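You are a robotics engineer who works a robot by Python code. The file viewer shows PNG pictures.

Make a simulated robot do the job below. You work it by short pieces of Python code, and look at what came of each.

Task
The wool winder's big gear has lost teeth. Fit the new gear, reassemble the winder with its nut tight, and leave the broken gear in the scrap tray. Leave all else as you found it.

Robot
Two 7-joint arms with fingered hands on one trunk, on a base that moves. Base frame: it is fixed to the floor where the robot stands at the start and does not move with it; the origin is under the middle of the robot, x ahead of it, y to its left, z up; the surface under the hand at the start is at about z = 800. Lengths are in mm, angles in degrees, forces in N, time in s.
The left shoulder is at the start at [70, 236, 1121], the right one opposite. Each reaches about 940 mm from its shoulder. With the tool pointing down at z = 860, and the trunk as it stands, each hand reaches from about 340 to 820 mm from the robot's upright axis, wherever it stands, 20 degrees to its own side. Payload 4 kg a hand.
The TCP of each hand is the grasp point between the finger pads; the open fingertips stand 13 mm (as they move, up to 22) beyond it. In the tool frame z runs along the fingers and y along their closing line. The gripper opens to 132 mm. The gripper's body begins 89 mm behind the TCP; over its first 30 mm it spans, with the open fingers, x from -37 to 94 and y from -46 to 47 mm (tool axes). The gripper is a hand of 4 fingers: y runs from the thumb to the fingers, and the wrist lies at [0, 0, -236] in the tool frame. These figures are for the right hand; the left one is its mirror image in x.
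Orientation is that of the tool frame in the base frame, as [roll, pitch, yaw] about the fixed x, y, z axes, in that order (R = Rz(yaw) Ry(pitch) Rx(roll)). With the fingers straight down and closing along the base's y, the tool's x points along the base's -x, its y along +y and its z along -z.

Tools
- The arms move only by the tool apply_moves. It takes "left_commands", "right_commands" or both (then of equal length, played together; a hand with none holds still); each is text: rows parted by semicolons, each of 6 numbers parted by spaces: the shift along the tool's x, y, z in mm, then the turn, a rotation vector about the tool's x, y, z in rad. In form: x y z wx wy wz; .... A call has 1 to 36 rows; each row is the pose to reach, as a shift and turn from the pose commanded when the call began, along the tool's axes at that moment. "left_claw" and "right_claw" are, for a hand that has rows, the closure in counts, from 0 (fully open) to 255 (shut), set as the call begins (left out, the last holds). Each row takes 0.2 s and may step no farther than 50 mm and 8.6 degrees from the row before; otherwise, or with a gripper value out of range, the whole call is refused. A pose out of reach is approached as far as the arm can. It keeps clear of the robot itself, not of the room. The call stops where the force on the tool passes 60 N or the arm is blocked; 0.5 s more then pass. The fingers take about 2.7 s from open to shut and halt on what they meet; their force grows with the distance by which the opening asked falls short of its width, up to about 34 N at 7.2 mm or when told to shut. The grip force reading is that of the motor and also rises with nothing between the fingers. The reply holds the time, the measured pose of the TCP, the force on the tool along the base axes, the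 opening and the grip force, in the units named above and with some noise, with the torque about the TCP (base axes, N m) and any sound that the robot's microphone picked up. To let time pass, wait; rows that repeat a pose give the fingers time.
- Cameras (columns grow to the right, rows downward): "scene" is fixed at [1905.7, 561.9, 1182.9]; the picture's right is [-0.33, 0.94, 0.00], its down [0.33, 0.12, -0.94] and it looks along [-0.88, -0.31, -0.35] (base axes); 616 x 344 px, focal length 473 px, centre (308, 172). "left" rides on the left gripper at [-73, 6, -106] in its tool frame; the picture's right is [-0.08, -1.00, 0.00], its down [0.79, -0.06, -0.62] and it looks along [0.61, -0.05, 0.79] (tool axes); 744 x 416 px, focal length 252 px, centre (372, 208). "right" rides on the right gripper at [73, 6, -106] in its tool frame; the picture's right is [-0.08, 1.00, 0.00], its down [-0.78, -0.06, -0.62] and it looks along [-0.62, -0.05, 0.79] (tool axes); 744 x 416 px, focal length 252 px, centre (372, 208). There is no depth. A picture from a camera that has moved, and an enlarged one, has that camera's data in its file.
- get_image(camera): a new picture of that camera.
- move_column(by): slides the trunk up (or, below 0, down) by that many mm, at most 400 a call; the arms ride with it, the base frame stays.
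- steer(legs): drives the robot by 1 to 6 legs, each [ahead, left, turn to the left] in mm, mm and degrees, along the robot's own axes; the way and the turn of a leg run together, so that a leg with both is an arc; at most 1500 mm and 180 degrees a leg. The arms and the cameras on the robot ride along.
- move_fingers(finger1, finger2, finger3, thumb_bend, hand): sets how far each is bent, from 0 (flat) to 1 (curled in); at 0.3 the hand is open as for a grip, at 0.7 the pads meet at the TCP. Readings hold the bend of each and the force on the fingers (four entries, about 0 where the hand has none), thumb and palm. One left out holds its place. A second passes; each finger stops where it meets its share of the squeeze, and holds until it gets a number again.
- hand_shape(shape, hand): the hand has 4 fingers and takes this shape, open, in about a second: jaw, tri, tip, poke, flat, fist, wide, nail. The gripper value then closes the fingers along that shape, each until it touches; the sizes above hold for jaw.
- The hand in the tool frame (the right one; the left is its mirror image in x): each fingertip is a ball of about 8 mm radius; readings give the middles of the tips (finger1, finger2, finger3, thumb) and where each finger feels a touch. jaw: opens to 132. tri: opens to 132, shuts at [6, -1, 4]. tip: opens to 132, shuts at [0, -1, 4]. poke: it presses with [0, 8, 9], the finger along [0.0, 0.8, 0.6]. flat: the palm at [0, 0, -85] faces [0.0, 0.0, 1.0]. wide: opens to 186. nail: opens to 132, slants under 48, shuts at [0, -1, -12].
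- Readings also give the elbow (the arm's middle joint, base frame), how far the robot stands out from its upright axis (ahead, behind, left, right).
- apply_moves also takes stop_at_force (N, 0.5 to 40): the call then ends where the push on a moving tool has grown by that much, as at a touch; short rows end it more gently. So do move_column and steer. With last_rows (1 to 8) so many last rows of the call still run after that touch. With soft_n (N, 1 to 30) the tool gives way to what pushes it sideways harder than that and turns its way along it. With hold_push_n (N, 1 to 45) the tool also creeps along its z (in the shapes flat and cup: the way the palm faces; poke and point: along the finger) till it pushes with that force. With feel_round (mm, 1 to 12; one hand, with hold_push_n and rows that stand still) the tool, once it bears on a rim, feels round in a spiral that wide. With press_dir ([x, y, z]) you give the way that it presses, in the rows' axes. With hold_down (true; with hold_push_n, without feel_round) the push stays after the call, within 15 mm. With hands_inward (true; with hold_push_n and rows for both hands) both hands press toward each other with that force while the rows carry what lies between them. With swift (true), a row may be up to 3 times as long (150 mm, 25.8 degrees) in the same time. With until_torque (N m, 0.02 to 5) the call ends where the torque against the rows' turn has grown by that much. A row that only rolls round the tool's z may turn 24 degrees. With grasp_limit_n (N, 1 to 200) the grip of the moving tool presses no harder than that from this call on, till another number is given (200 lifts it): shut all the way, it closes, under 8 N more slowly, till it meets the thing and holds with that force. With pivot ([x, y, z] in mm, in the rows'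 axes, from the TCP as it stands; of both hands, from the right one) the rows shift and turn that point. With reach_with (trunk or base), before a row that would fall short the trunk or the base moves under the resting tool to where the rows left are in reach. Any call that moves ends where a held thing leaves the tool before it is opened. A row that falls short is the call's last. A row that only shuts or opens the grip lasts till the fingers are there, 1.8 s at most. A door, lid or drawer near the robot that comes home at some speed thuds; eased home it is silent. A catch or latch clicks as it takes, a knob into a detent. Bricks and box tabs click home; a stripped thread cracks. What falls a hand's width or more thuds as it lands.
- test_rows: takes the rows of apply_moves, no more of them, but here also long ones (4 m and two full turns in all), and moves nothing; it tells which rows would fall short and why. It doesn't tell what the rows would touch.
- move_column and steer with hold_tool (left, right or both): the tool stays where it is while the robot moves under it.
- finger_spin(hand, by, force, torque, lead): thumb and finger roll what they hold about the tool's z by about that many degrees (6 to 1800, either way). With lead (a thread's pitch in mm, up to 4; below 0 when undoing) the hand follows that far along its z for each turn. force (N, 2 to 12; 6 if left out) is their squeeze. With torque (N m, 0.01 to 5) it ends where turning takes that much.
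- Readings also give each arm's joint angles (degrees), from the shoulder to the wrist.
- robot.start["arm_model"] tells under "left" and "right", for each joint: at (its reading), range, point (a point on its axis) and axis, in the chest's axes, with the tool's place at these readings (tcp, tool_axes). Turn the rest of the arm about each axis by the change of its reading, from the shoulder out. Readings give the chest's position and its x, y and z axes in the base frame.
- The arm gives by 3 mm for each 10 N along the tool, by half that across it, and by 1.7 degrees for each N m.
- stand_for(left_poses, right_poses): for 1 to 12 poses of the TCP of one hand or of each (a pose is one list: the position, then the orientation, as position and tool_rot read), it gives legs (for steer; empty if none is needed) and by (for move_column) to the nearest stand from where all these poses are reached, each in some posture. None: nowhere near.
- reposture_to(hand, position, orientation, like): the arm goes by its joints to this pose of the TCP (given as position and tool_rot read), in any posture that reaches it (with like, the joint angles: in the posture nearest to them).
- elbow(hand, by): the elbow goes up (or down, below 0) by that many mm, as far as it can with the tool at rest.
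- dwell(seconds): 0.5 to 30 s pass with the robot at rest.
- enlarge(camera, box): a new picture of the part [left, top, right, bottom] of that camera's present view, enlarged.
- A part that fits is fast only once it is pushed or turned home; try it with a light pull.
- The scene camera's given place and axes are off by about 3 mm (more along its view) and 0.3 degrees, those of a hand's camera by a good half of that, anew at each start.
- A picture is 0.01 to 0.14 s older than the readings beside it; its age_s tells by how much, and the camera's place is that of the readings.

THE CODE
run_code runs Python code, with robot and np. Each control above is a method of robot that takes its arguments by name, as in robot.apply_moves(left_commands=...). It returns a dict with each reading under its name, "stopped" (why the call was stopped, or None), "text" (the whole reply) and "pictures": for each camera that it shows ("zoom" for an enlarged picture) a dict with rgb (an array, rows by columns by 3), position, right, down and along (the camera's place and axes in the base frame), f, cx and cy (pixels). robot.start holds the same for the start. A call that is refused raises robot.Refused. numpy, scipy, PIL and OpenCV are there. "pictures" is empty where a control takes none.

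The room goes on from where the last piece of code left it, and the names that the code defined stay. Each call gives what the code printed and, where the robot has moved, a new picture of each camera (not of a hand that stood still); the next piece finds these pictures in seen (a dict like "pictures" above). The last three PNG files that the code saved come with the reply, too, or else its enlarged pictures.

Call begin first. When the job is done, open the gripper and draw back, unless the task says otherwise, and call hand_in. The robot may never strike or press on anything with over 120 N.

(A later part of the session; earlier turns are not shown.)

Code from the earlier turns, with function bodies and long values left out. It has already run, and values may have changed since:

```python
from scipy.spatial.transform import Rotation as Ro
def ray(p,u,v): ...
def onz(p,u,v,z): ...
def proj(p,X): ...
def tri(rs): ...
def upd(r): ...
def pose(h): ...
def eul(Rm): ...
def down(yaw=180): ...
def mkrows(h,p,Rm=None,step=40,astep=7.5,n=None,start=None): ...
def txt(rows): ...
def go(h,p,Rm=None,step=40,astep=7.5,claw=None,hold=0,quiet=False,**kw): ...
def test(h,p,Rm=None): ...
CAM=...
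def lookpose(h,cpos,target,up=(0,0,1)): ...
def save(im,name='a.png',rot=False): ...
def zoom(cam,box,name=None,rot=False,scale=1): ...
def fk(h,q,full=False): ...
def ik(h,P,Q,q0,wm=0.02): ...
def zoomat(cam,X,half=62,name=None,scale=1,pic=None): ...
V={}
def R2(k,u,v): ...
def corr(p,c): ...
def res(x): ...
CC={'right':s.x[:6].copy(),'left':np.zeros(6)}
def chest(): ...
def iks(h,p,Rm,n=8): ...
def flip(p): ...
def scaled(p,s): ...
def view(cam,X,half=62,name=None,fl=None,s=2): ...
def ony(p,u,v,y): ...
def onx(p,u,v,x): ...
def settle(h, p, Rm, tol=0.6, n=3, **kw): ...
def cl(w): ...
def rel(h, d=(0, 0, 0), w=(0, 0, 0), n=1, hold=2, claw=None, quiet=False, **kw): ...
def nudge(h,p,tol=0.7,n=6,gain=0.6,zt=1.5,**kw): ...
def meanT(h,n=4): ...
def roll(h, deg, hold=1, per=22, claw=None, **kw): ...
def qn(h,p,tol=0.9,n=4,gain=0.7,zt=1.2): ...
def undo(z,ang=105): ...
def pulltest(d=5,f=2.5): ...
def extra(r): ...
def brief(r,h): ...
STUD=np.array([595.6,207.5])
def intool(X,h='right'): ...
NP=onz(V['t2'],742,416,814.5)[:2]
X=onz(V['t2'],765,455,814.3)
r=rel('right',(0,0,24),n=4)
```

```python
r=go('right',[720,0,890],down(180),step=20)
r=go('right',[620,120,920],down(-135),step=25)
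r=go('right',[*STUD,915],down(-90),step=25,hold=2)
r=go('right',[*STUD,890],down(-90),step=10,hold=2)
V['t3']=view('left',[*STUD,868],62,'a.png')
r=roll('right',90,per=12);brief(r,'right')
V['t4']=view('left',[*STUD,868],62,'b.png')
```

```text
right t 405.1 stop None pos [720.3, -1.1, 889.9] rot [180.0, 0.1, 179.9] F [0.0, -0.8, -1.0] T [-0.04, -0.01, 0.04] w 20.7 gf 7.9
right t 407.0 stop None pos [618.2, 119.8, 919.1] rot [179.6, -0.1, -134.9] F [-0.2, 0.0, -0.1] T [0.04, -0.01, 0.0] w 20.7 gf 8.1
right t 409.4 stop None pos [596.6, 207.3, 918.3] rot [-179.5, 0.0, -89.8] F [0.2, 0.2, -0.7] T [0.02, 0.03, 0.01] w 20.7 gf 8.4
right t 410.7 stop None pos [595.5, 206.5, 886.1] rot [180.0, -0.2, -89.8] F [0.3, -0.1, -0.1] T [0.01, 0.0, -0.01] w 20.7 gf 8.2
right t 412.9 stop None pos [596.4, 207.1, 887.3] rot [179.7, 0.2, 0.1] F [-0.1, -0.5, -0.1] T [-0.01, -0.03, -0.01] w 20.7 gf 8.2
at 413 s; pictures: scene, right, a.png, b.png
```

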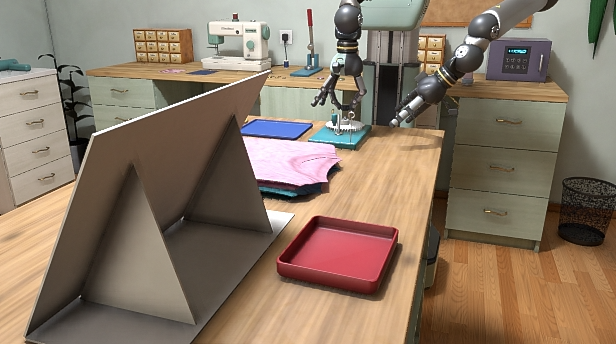

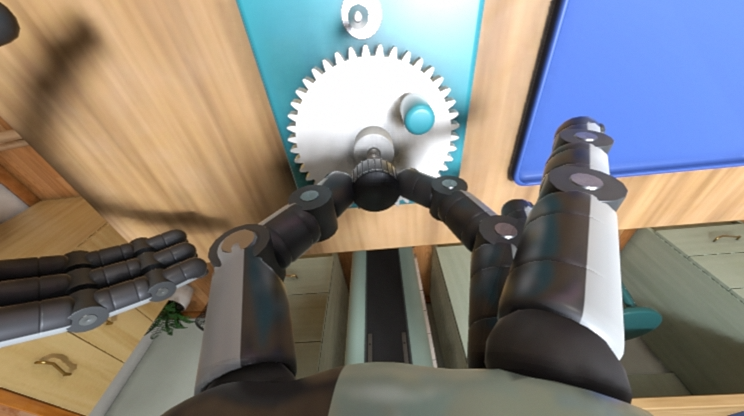

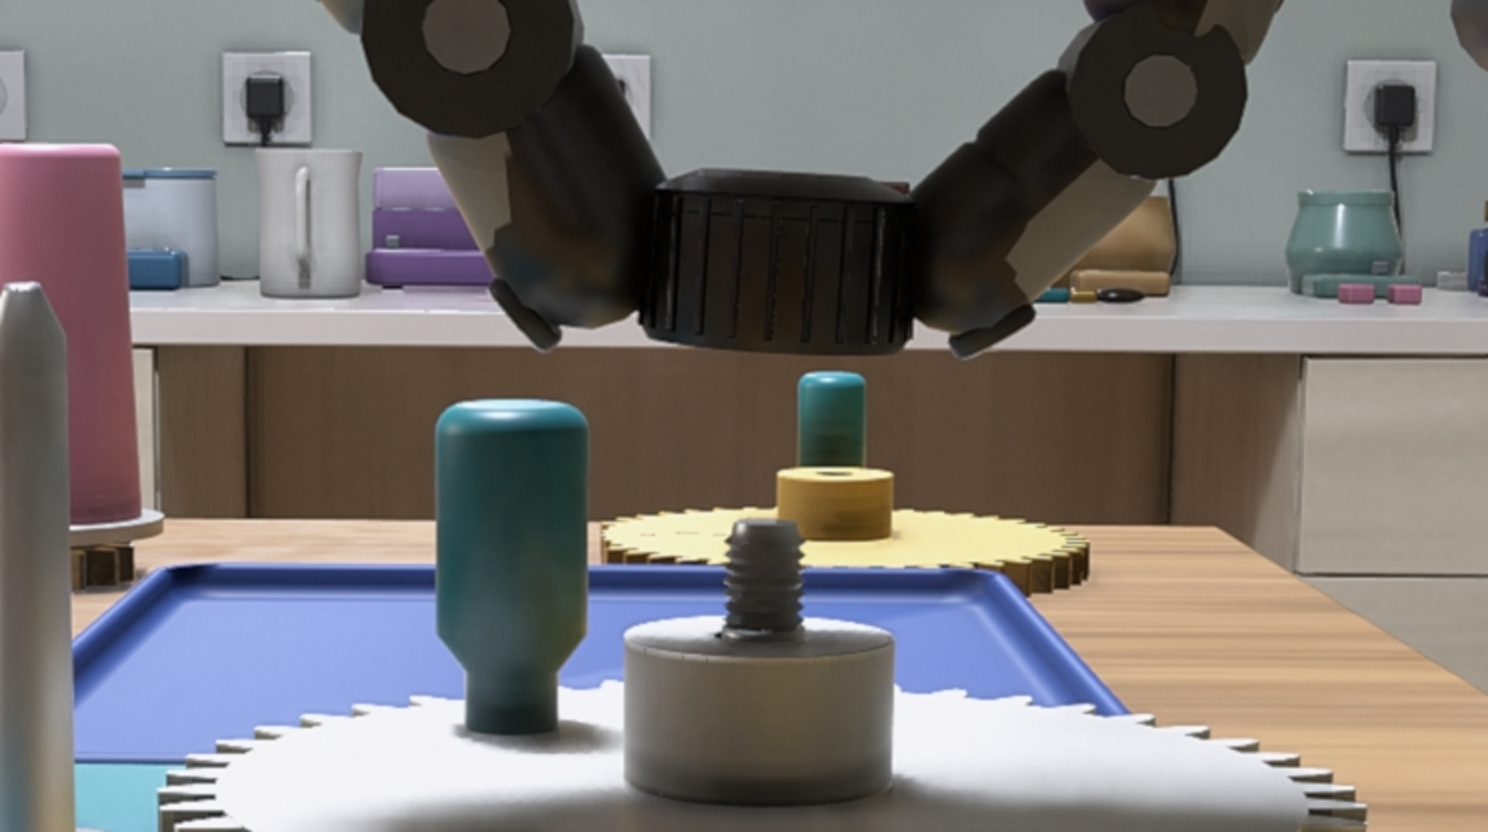

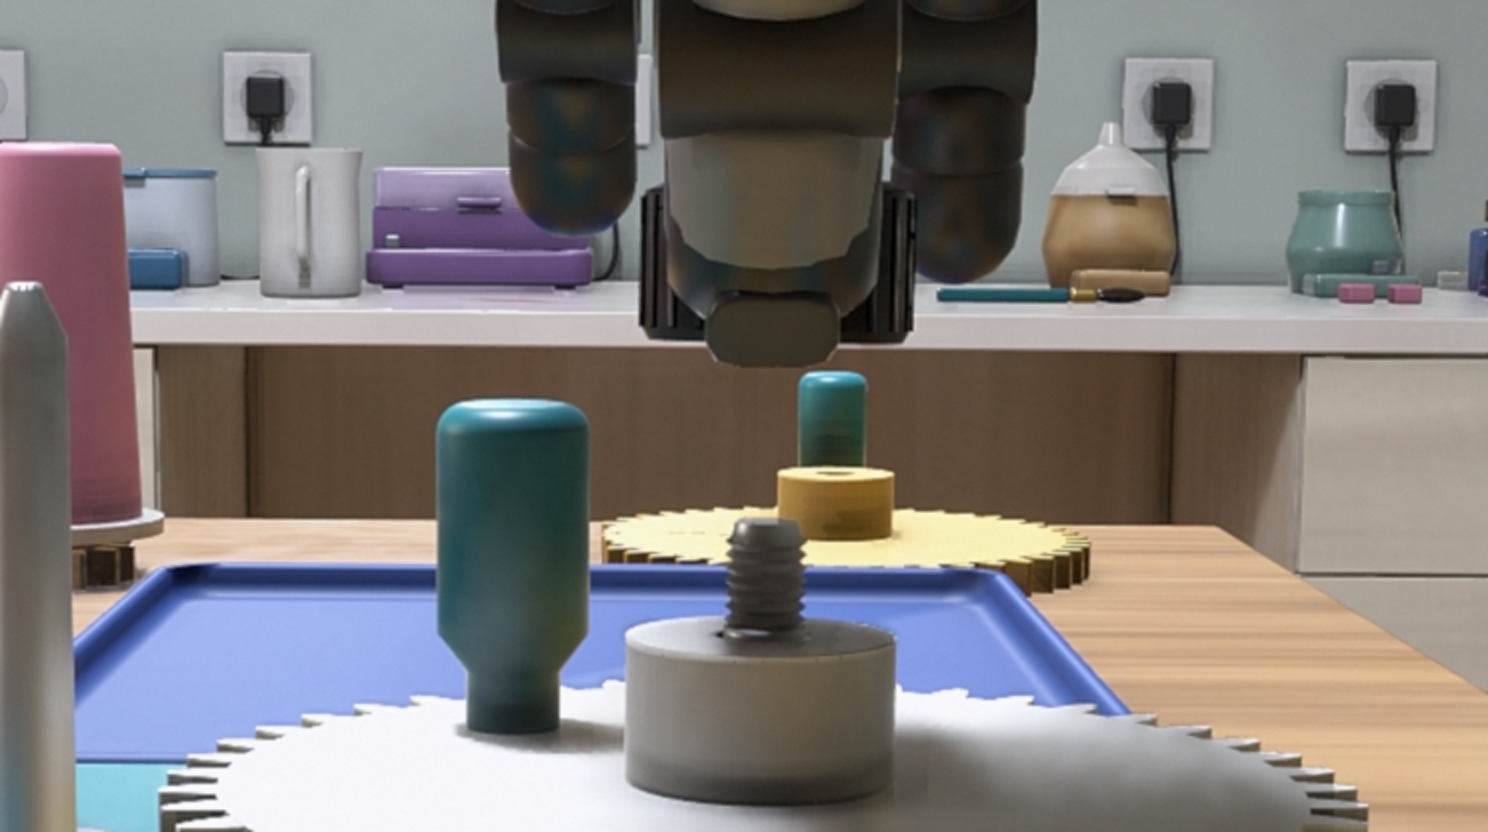

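```python
def Rt(yaw): return down(yaw)@Ro.from_euler('x',-2.8,degrees=True).as_matrix()
r=go('right',[597.0,208,878],Rt(0),step=5,hold=2)
V['t3']=view('left',[*STUD,860],62,'a.png')
V['t2']=view('right',[*STUD,862],62,'b.png')
```

```text
right t 413.8 stop None pos [594.7, 209.5, 878.2] rot [177.3, 0.1, 0.0] F [-0.2, -0.5, -0.1] T [-0.01, -0.01, 0.01] w 20.7 gf 7.7
at 414 s; pictures: scene, right, a.png, b.png
```

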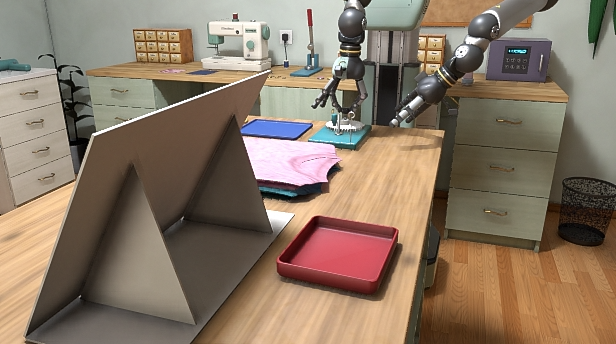

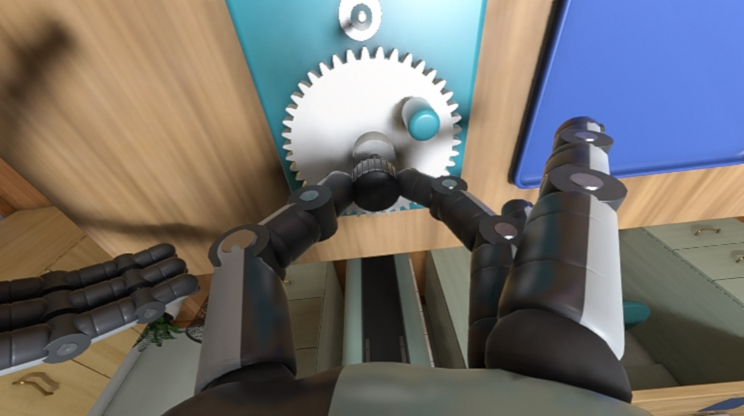

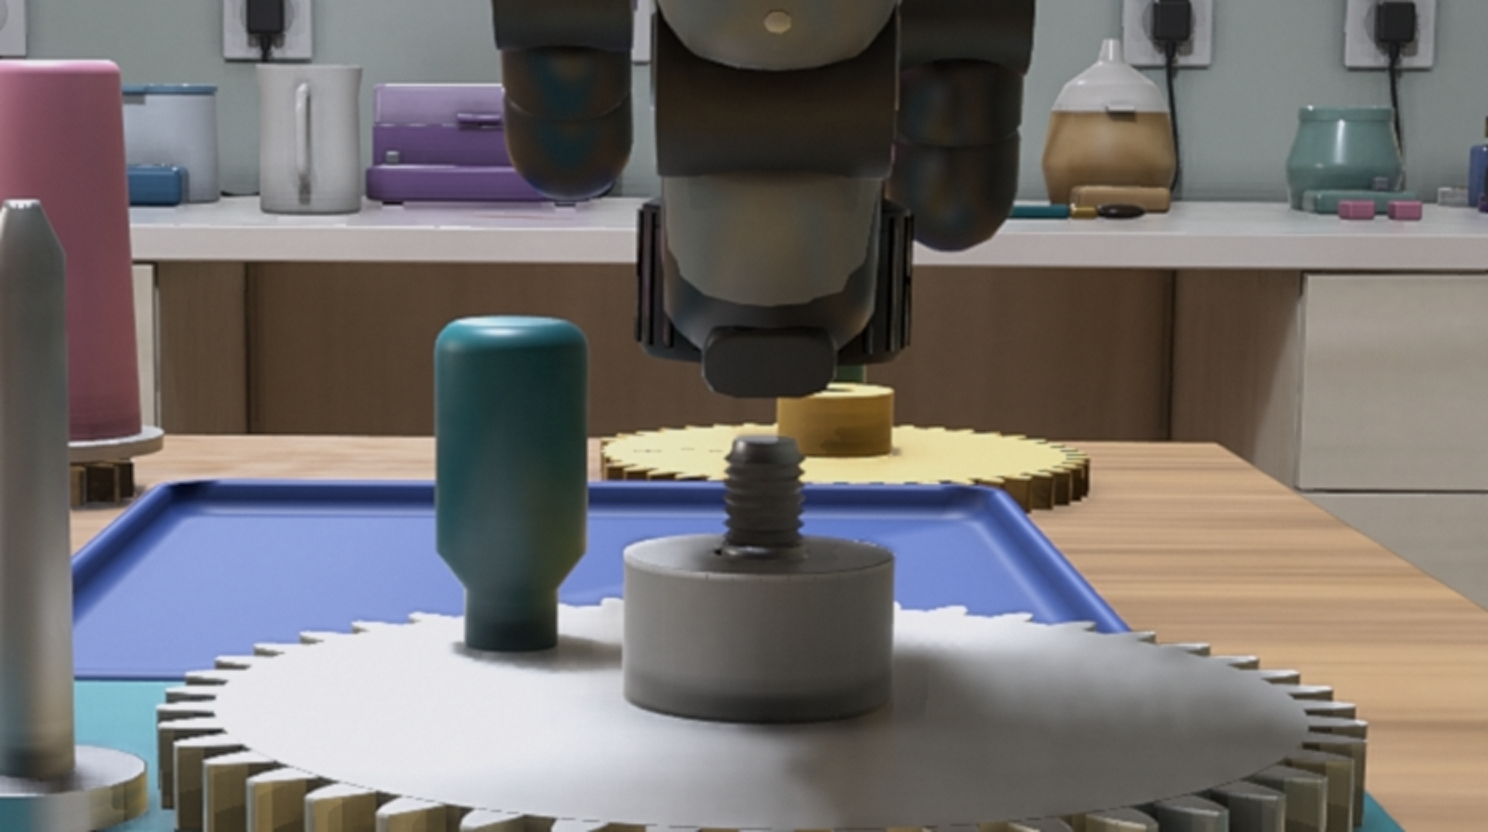

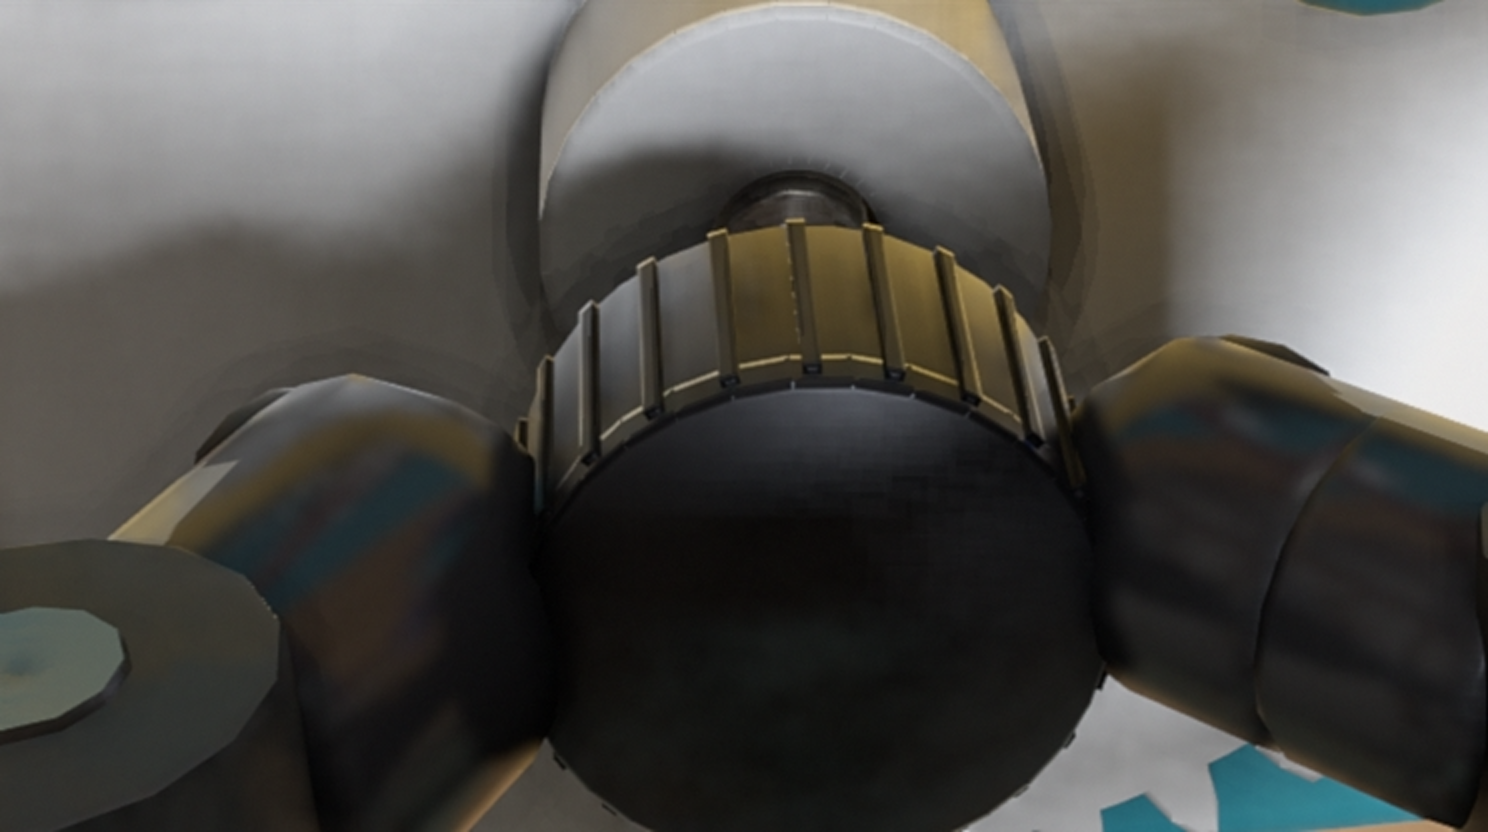

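```python
def circ(p,pts,z):
    X=np.array([onz(p,u,v,z)[:2] for u,v in pts])
    A=np.c_[2*X,np.ones(len(X))];b=(X**2).sum(1);s=np.linalg.lstsq(A,b,rcond=None)[0]
    return s[:2],np.sqrt(s[2]+s[:2]@s[:2])
print('nut low',circ(V['t2'],[(795,222),(717,233),(872,227),(646,261),(944,250),(588,303),(1003,289),(545,358),(1046,340)],866))
print('nut up',circ(V['t2'],[(812,368),(729,378),(895,372),(653,411),(970,398),(590,458),(1033,440),(560,765),(1102,682),(1070,740),(610,810)],878.5))
print('hub',circ(V['t2'],[(541,230),(560,160),(620,75),(700,22),(800,2),(900,22),(980,78),(1035,160),(1050,225)],846))
print('stud',circ(V['t2'],[(724,222),(745,190),(795,177),(845,188),(868,218)],846))
```

```text
nut low (array([593.407, 206.177]), np.float64(13.151360154734265))
nut up (array([593.488, 206.155]), np.float64(12.910305451764183))
hub (array([594.963, 205.081]), np.float64(12.861691444750699))
stud (array([594.952, 205.075]), np.float64(3.9476927205132037))
at 414 s; pictures: none, as the robot has not moved
```

```python
r=rel('right',(0.9,-1.1,-4),n=2,hold=2)
V['t3']=view('left',[*STUD,860],62,'c.png')
V['t2']=view('right',[*STUD,862],62,'b.png')
r=rel('right',(0,0,-13),n=13,hold=1,stop_at_force=2)
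V['t4']=view('left',[*STUD,855],62,'a.png')
```

```text
right t 414.7 stop None pos [597.3, 207.1, 875.1] rot [177.3, 0.1, 0.0] F [0.0, 0.6, -0.2] T [0.0, -0.01, 0.01] w 20.7 gf 8.1
right t 417.5 stop stopped in row 11 (right hand): the force on the tool changed by as much as was asked; the commanded pose now lies on the row's line, as far along as the tool got pos [596.1, 207.8, 866.2] rot [177.3, 0.1, 0.0] F [-0.5, 1.3, -0.4] T [0.03, 0.0, -0.01] w 20.6 gf 8.2
at 417 s; pictures: scene, right, c.png, b.png, a.png
```

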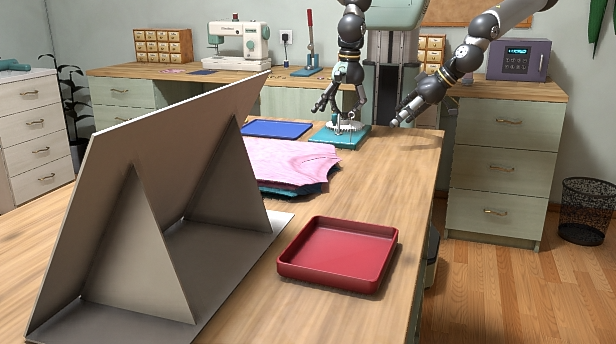

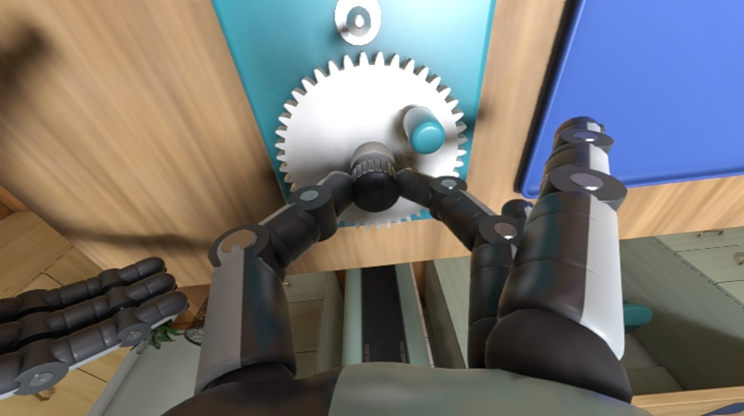

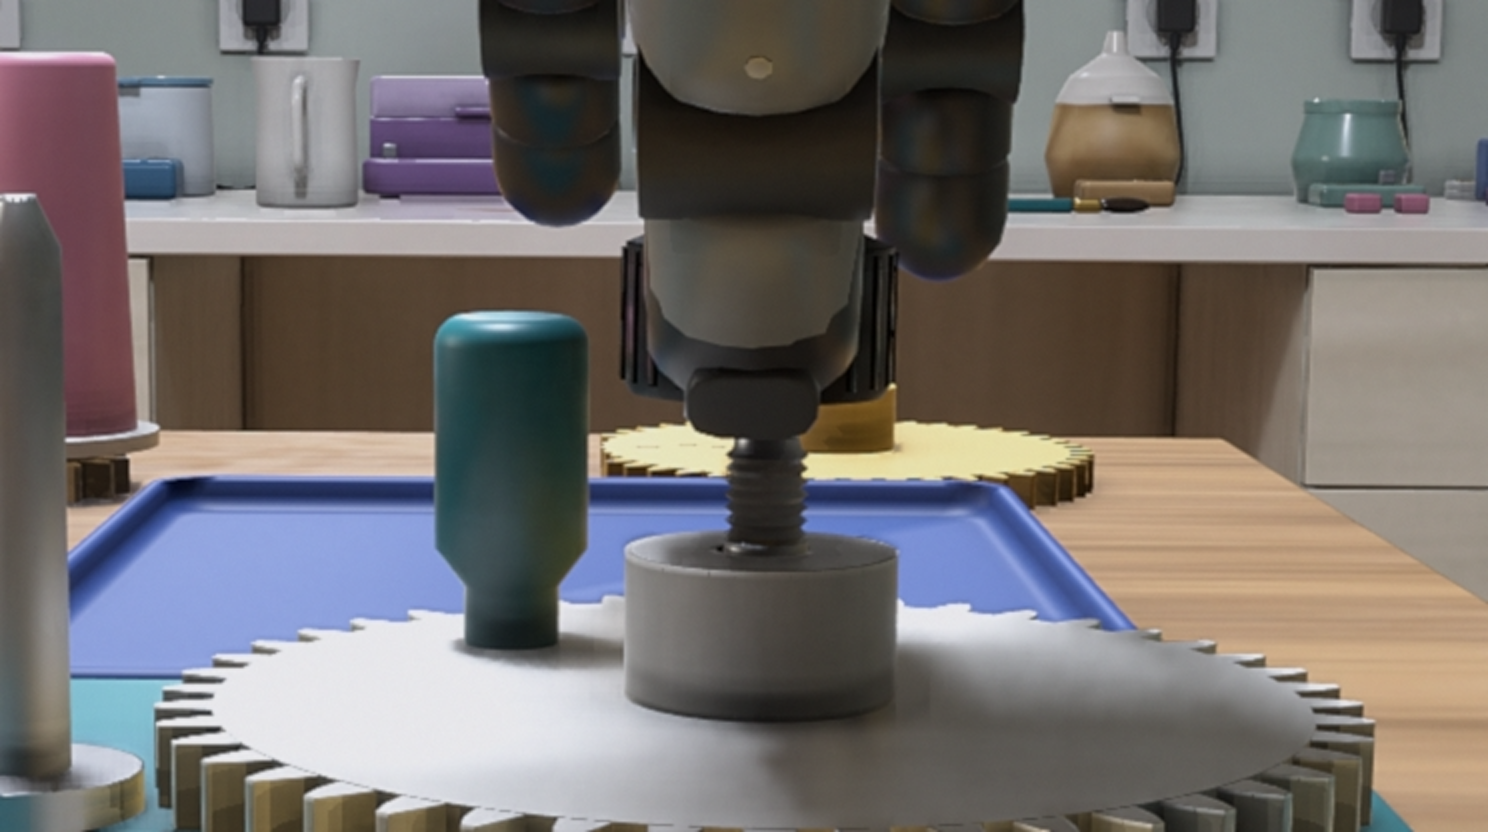

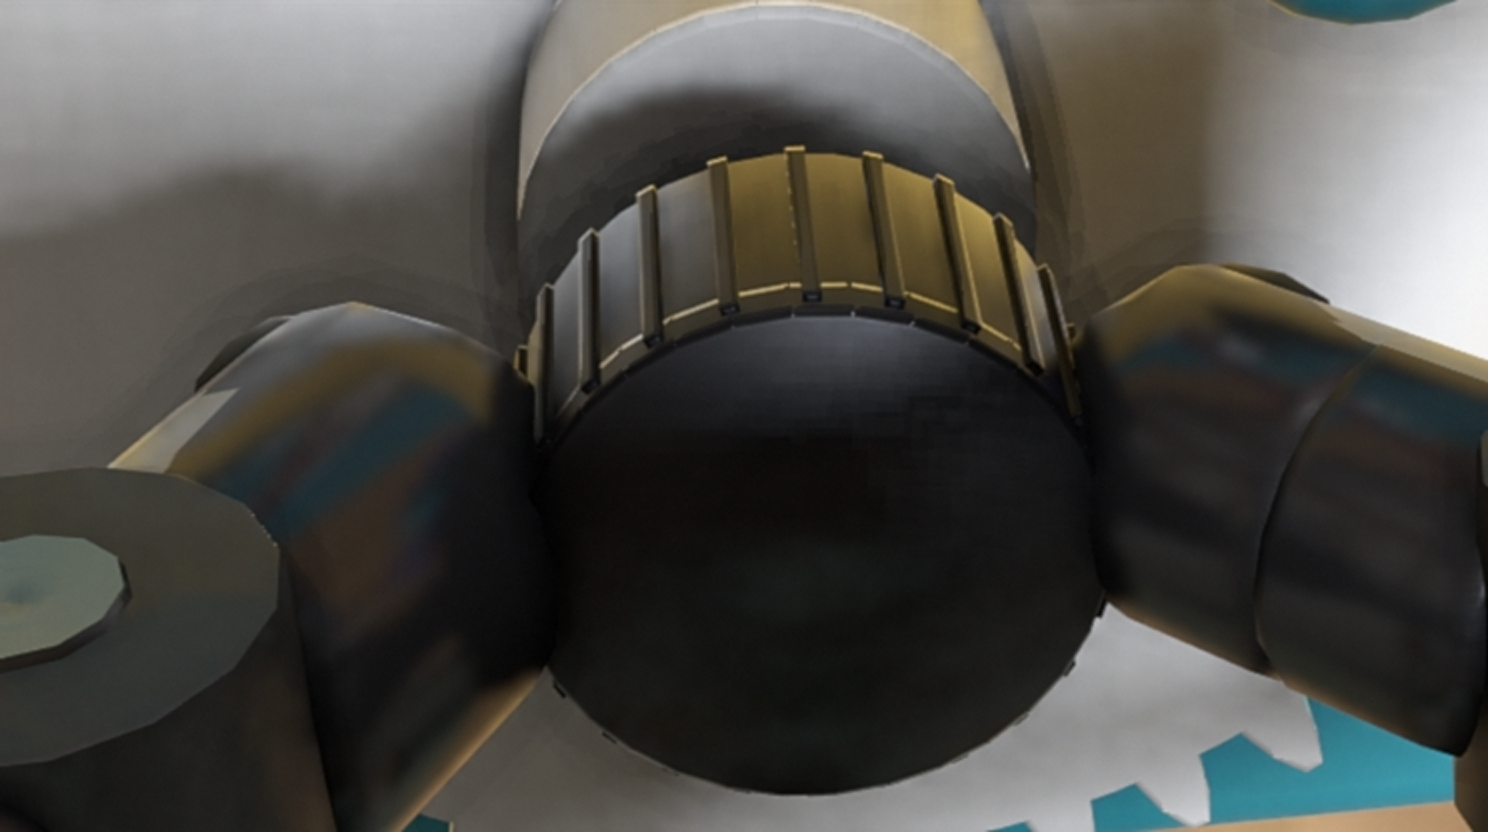

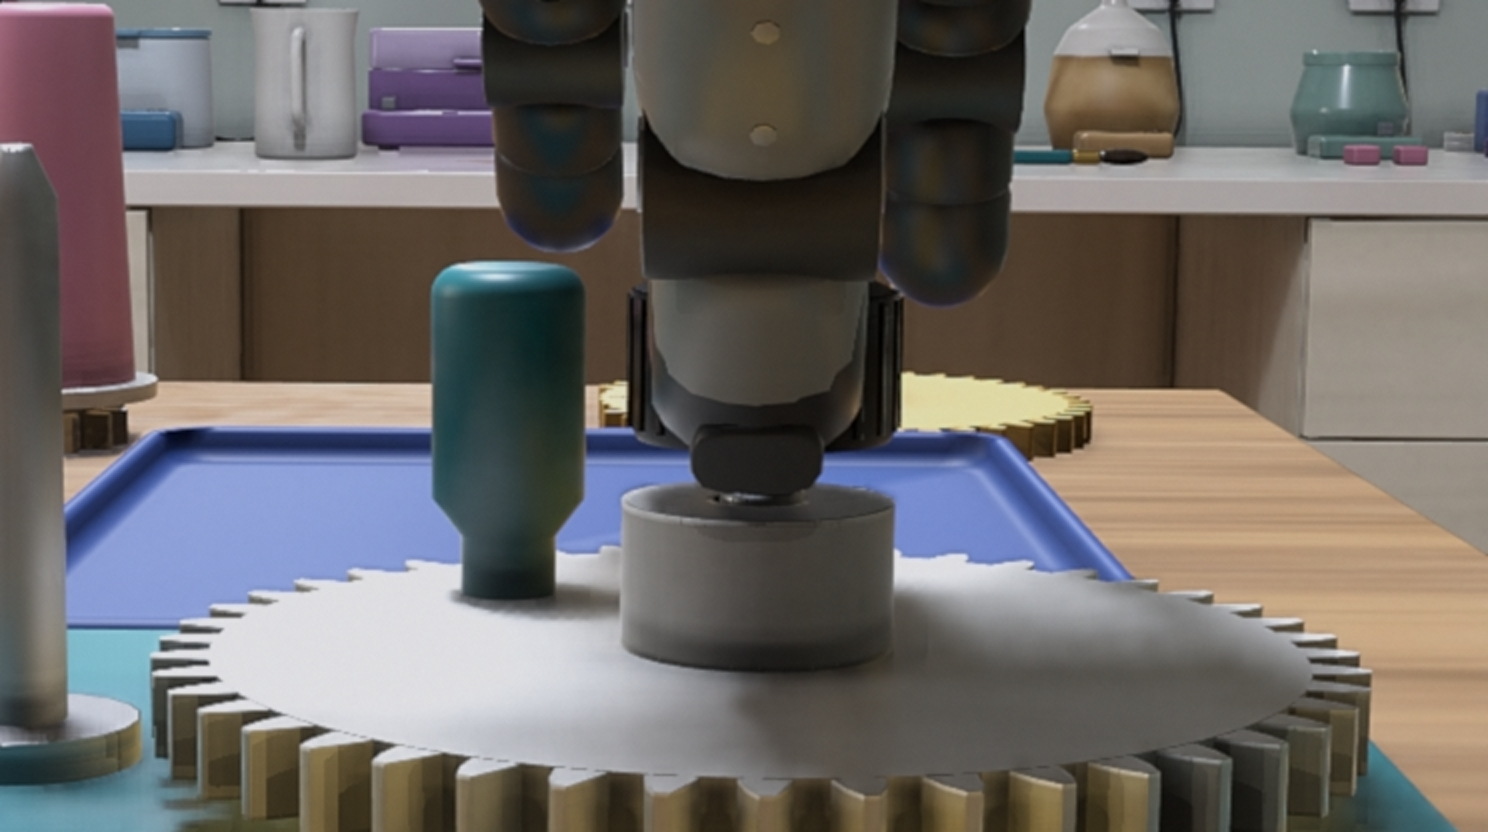

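```python
r=rel('right',hold=4,hold_push_n=3);print(r.get('right_mean force'))
V['t3']=view('left',[*STUD,855],62,'b.png')
r=rel('right',w=(0,0,-88),n=18,hold=2,hold_push_n=3,until_torque=0.12,pivot=[-0.8,0.3,7]);print(r.get('right_mean force'))
V['t4']=view('left',[*STUD,855],62,'a.png')
```

```text
right t 418.6 stop None pos [595.8, 208.2, 864.8] rot [177.3, 0.1, 0.0] F [-1.2, 2.1, 2.5] T [-0.01, -0.01, -0.01] w 20.6 gf 7.5
[-1.62, 1.03, 2.29]
right t 422.8 stop None pos [595.7, 204.6, 863.6] rot [177.2, 0.0, -88.1] F [-1.2, 2.0, 3.5] T [0.01, 0.03, 0.01] w 20.9 gf 7.8
[-1.96, 0.95, 2.89]
at 423 s; pictures: scene, right, b.png, a.png
```

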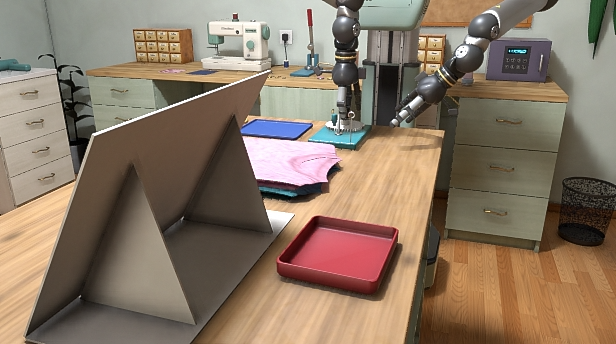

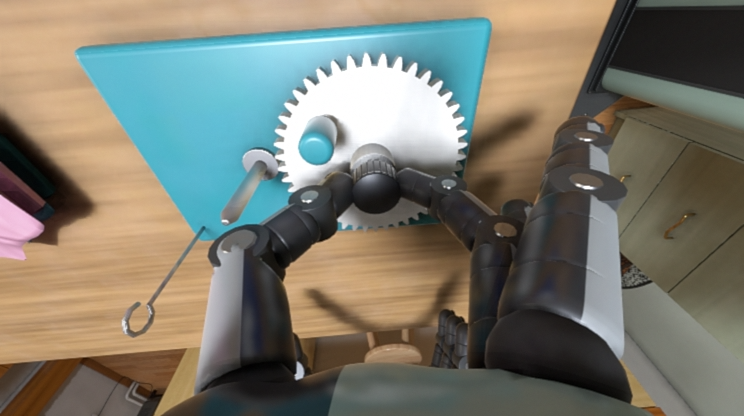

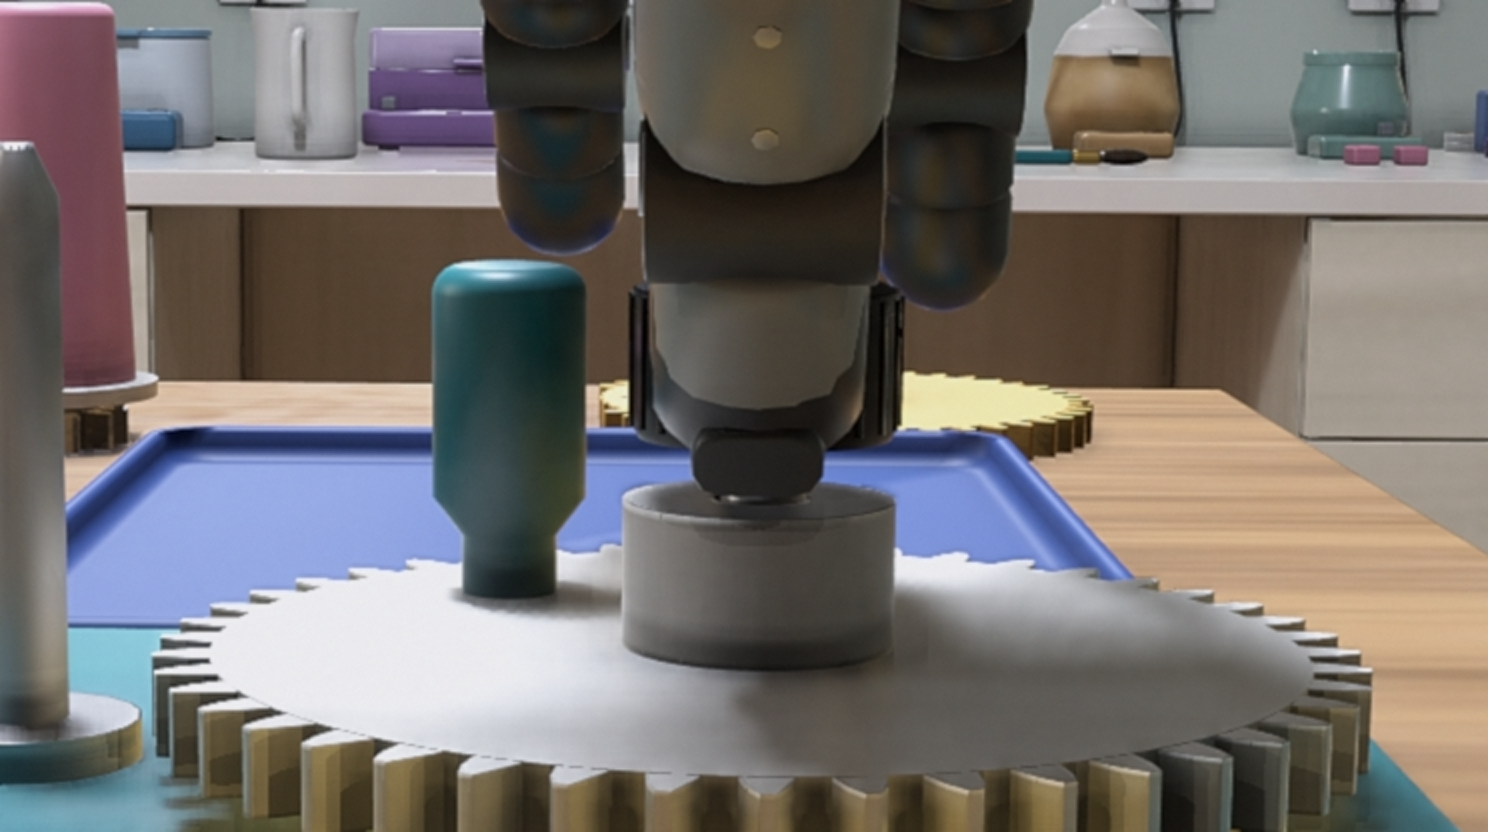

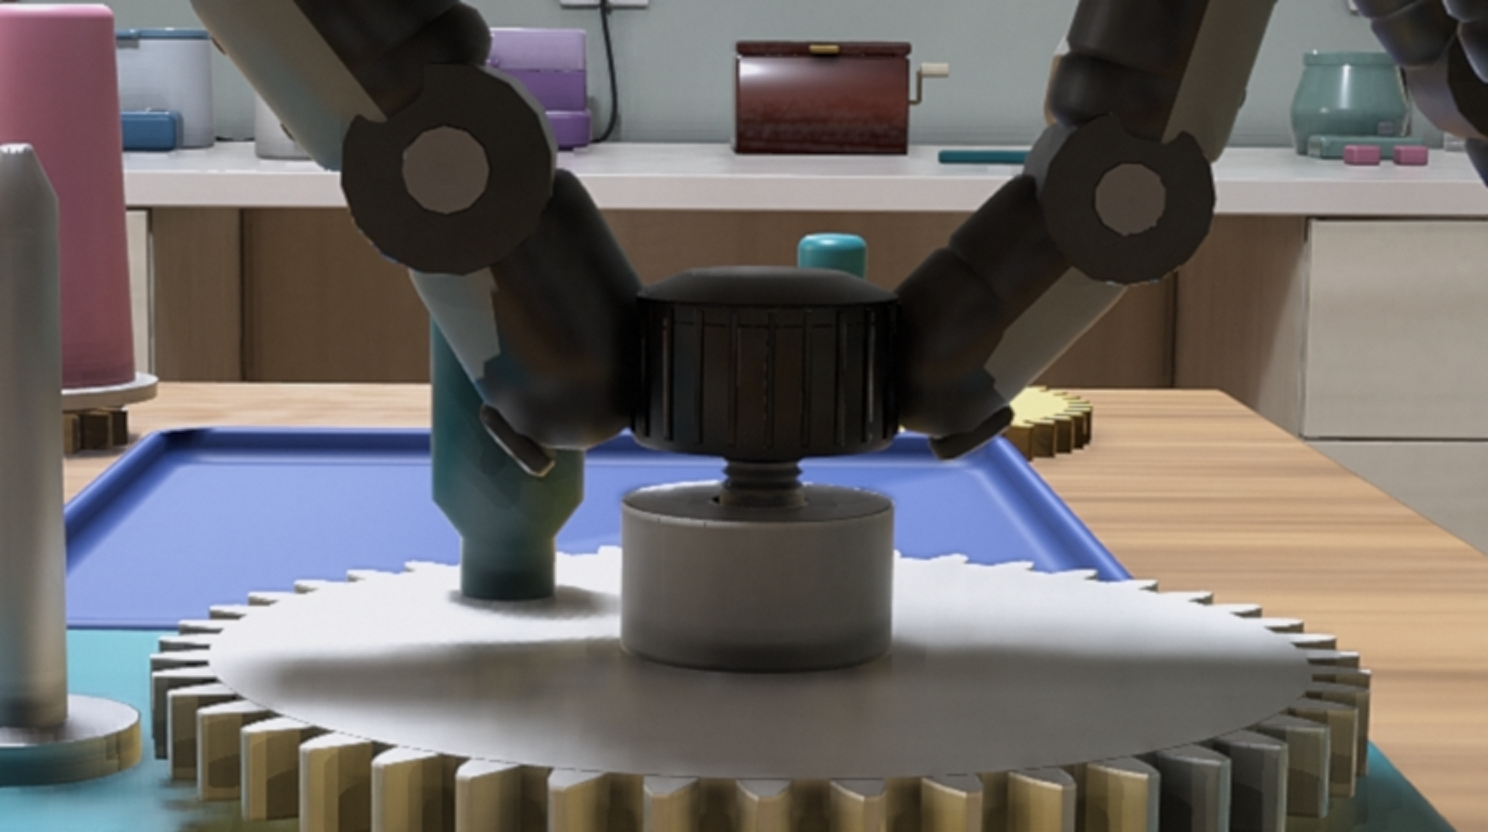

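```python
r=rel('right',(0,0,0.7),hold=1)
r=rel('right',claw=cl(36),hold=2)
r=go('right',[595.6,207.0,863.5],down(-88),hold=2)
V['t4']=view('left',[*STUD,855],62,'a.png')
V['t2']=view('right',[*STUD,858],62,'b.png')
```

```text
right t 423.6 stop None pos [595.7, 204.4, 863.4] rot [177.2, 0.0, -88.0] F [-2.6, 1.6, 2.8] T [0.02, 0.04, 0.02] w 21.2 gf 7.9
right t 425.7 stop None pos [595.8, 204.5, 863.1] rot [177.3, 0.0, -88.0] F [-0.4, -0.8, 0.1] T [0.03, -0.03, 0.01] w 37.1 gf 0.1
right t 426.5 stop None pos [597.6, 209.3, 864.4] rot [179.8, 0.1, -87.9] F [-1.0, 0.4, -0.1] T [0.0, -0.01, -0.01] w 37.1 gf 0.1
at 426 s; pictures: scene, right, a.png, b.png
```

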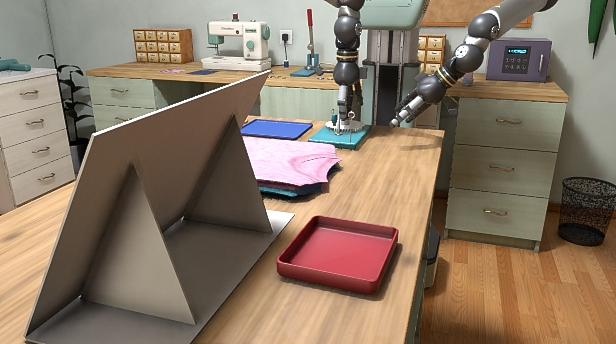

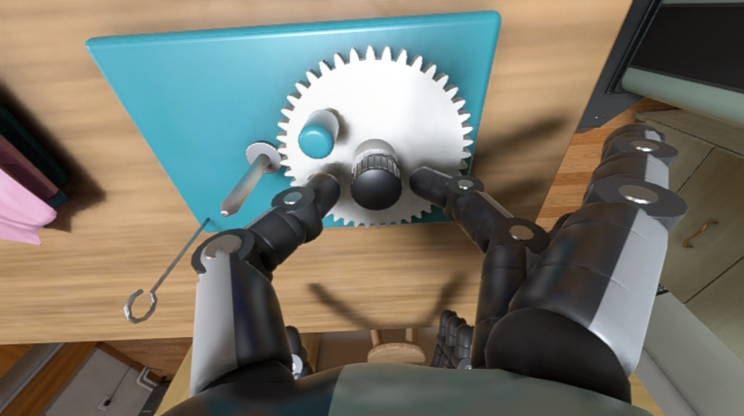

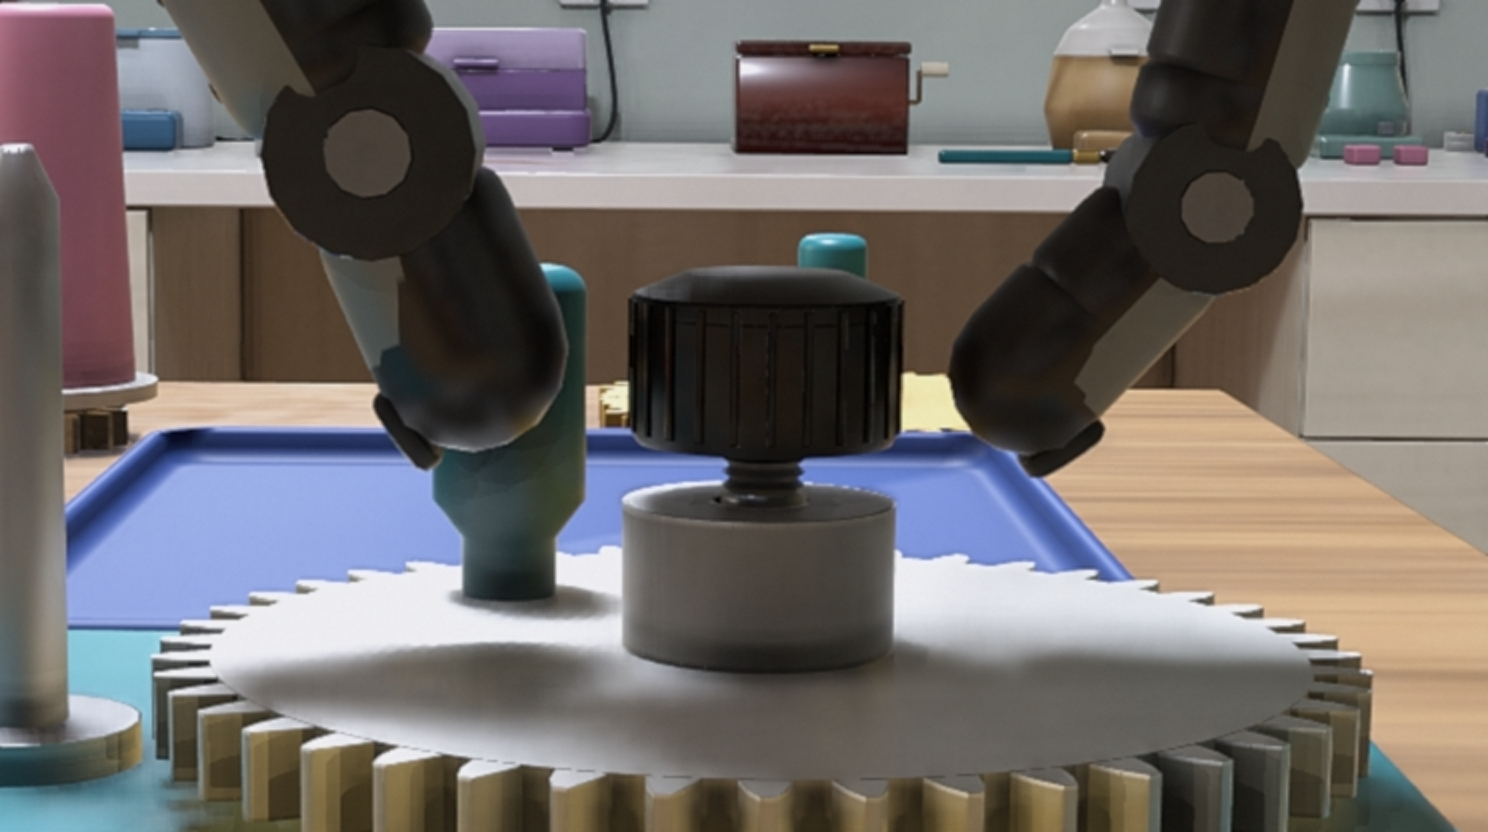

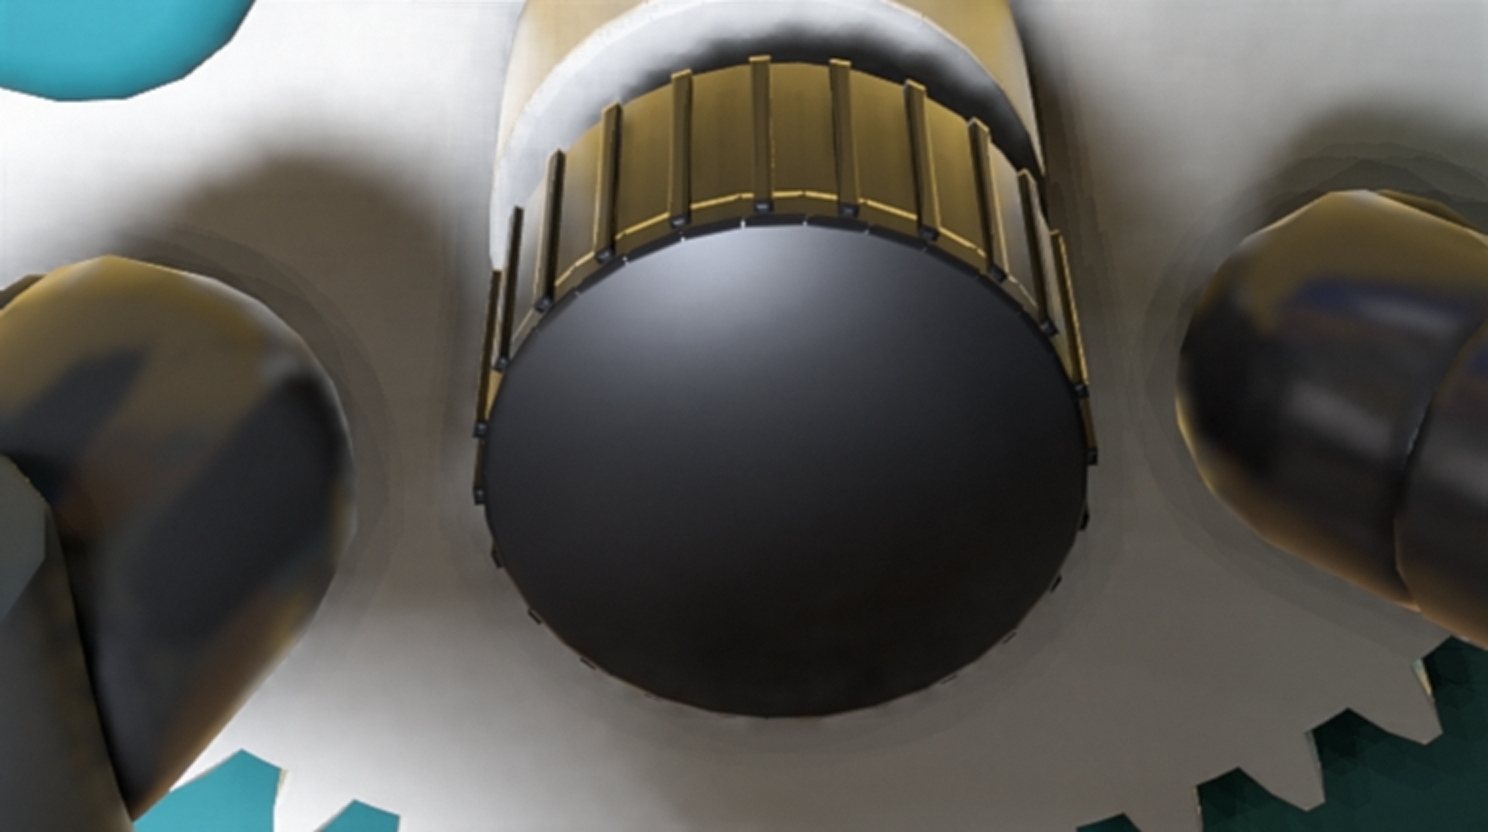

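```python
pts=[(764,207),(681,220),(848,210),(604,257),(929,233),(544,302),(997,273),(501,364),(1048,327),(481,430),(1081,391),(479,496),(1092,457),(495,558),(1085,521),(534,617),(1057,584),(587,663),(1009,638)]
for z in (864,865,866,867):
    c_,r_=circ(V['t2'],pts,z);print(z,c_,r_,intool([*c_,z]))
```

```text
864 [594.94  207.948] 13.048151009542613 [1.255 2.706 0.407]
865 [594.932 207.263] 12.924785944586311 [ 1.937  2.743 -0.594]
866 [594.925 206.579] 12.801420879618812 [ 2.619  2.779 -1.595]
867 [594.917 205.894] 12.678055814655854 [ 3.301  2.815 -2.596]
at 426 s; pictures: none, as the robot has not moved
```

```python
g=robot.get_image(camera='right');print(g['text']);p=g['pictures']['right']
B=np.array([p['right'],p['down'],p['along']]).T
Rm=B@CAM['right'][1];print('tool from cam',p['position']-Rm@CAM['right'][0],eul(Rm))
print(V['t2']['position'],corr(p,CC['right'])['position'])
r=upd(robot.dwell(seconds=0.5));brief(r,'right');print(r['right_fingertips'])
print(CAM['right'][0])
```

```text
taken
tool from cam [597.276 208.44  863.161] [np.float64(179.72324344238578), np.float64(0.20060317892868648), np.float64(-87.76741907422385)]
[594.114 135.555 969.769] [594.114 135.555 969.769]
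right t 427.0 stop None pos [597.5, 209.2, 864.4] rot [179.8, 0.1, -87.9] F [0.1, 0.4, -0.1] T [0.02, -0.03, 0.0] w 37.1 gf 0.0
[[23.2, 101.7, -12.3], [0.4, 26.0, 4.7], [-23.4, 101.2, -10.0], [-0.4, -26.9, 2.2]]
[  73.062    7.154 -106.573]
at 427 s; pictures: scene
```

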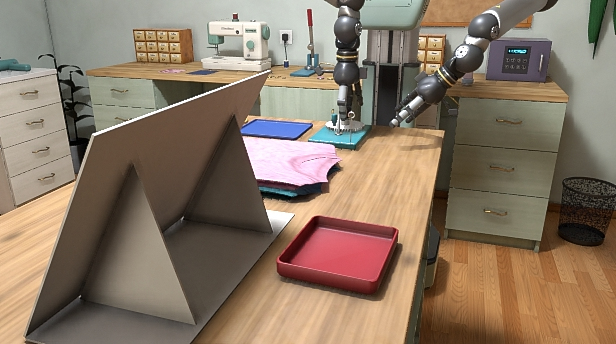

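```python
def tight(ang=103,push=2.5,grip=8,tq=0.12,per=12,dz=0.0):
    r=rel('right',claw=cl(36),hold=1,quiet=True)
    r=roll('right',ang)
    if dz: r=rel('right',(0,0,dz),hold=1,quiet=True)
    r=rel('right',claw=255,hold=6,grasp_limit_n=grip,quiet=True)
    f0=r.get('right_mean force')
    kw=dict(hold_push_n=push) if push else {}
    r=roll('right',-ang,hold=2,per=per,until_torque=tq,**kw);brief(r,'right');print('   ',f0,r.get('right_mean force'),r['right_finger forces'],r.get('right_touch'))
    return r
for i in range(3):
    r=tight(dz=0.4 if i else 0)
    if r['stopped']:break
V['t4']=view('left',[*STUD,855],62,'a.png')
```

```text
right t 434.0 stop None pos [595.9, 207.5, 862.0] rot [179.8, 0.0, -88.1] F [-0.4, -3.2, 2.7] T [0.01, 0.0, 0.03] w 22.7 gf 7.6
    [0.35, -0.9, -0.08] [-0.5, -3.04, 2.73] [0.1, 6.5, 0.0, 0.1, 6.6, 0.0] [None, [0.7, 12.4, 5.2], None, [-1.1, -11.5, 1.8]]
right t 442.9 stop None pos [596.7, 207.0, 860.1] rot [180.0, -0.2, -88.5] F [-0.5, -4.0, 2.5] T [-0.04, 0.03, 0.02] w 20.3 gf 7.5
    [0.36, 0.27, -0.15] [-0.75, -2.5, 2.49] [0.0, 8.1, 0.0, 0.0, 7.7, 0.0] [None, [-0.6, 13.9, 4.8], None, [-1.4, -12.4, 4.2]]
right t 452.1 stop None pos [596.7, 207.4, 859.1] rot [179.8, 0.0, -88.6] F [0.5, -4.0, 1.9] T [-0.01, -0.01, 0.04] w 19.4 gf 8.0
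    [0.15, -0.53, -0.07] [0.73, -2.62, 2.32] [0.1, 7.9, 0.0, 0.1, 8.1, 0.1] [None, [-0.8, 12.4, 5.5], None, [1.7, -11.1, 3.5]]
at 452 s; pictures: scene, right, a.png
```

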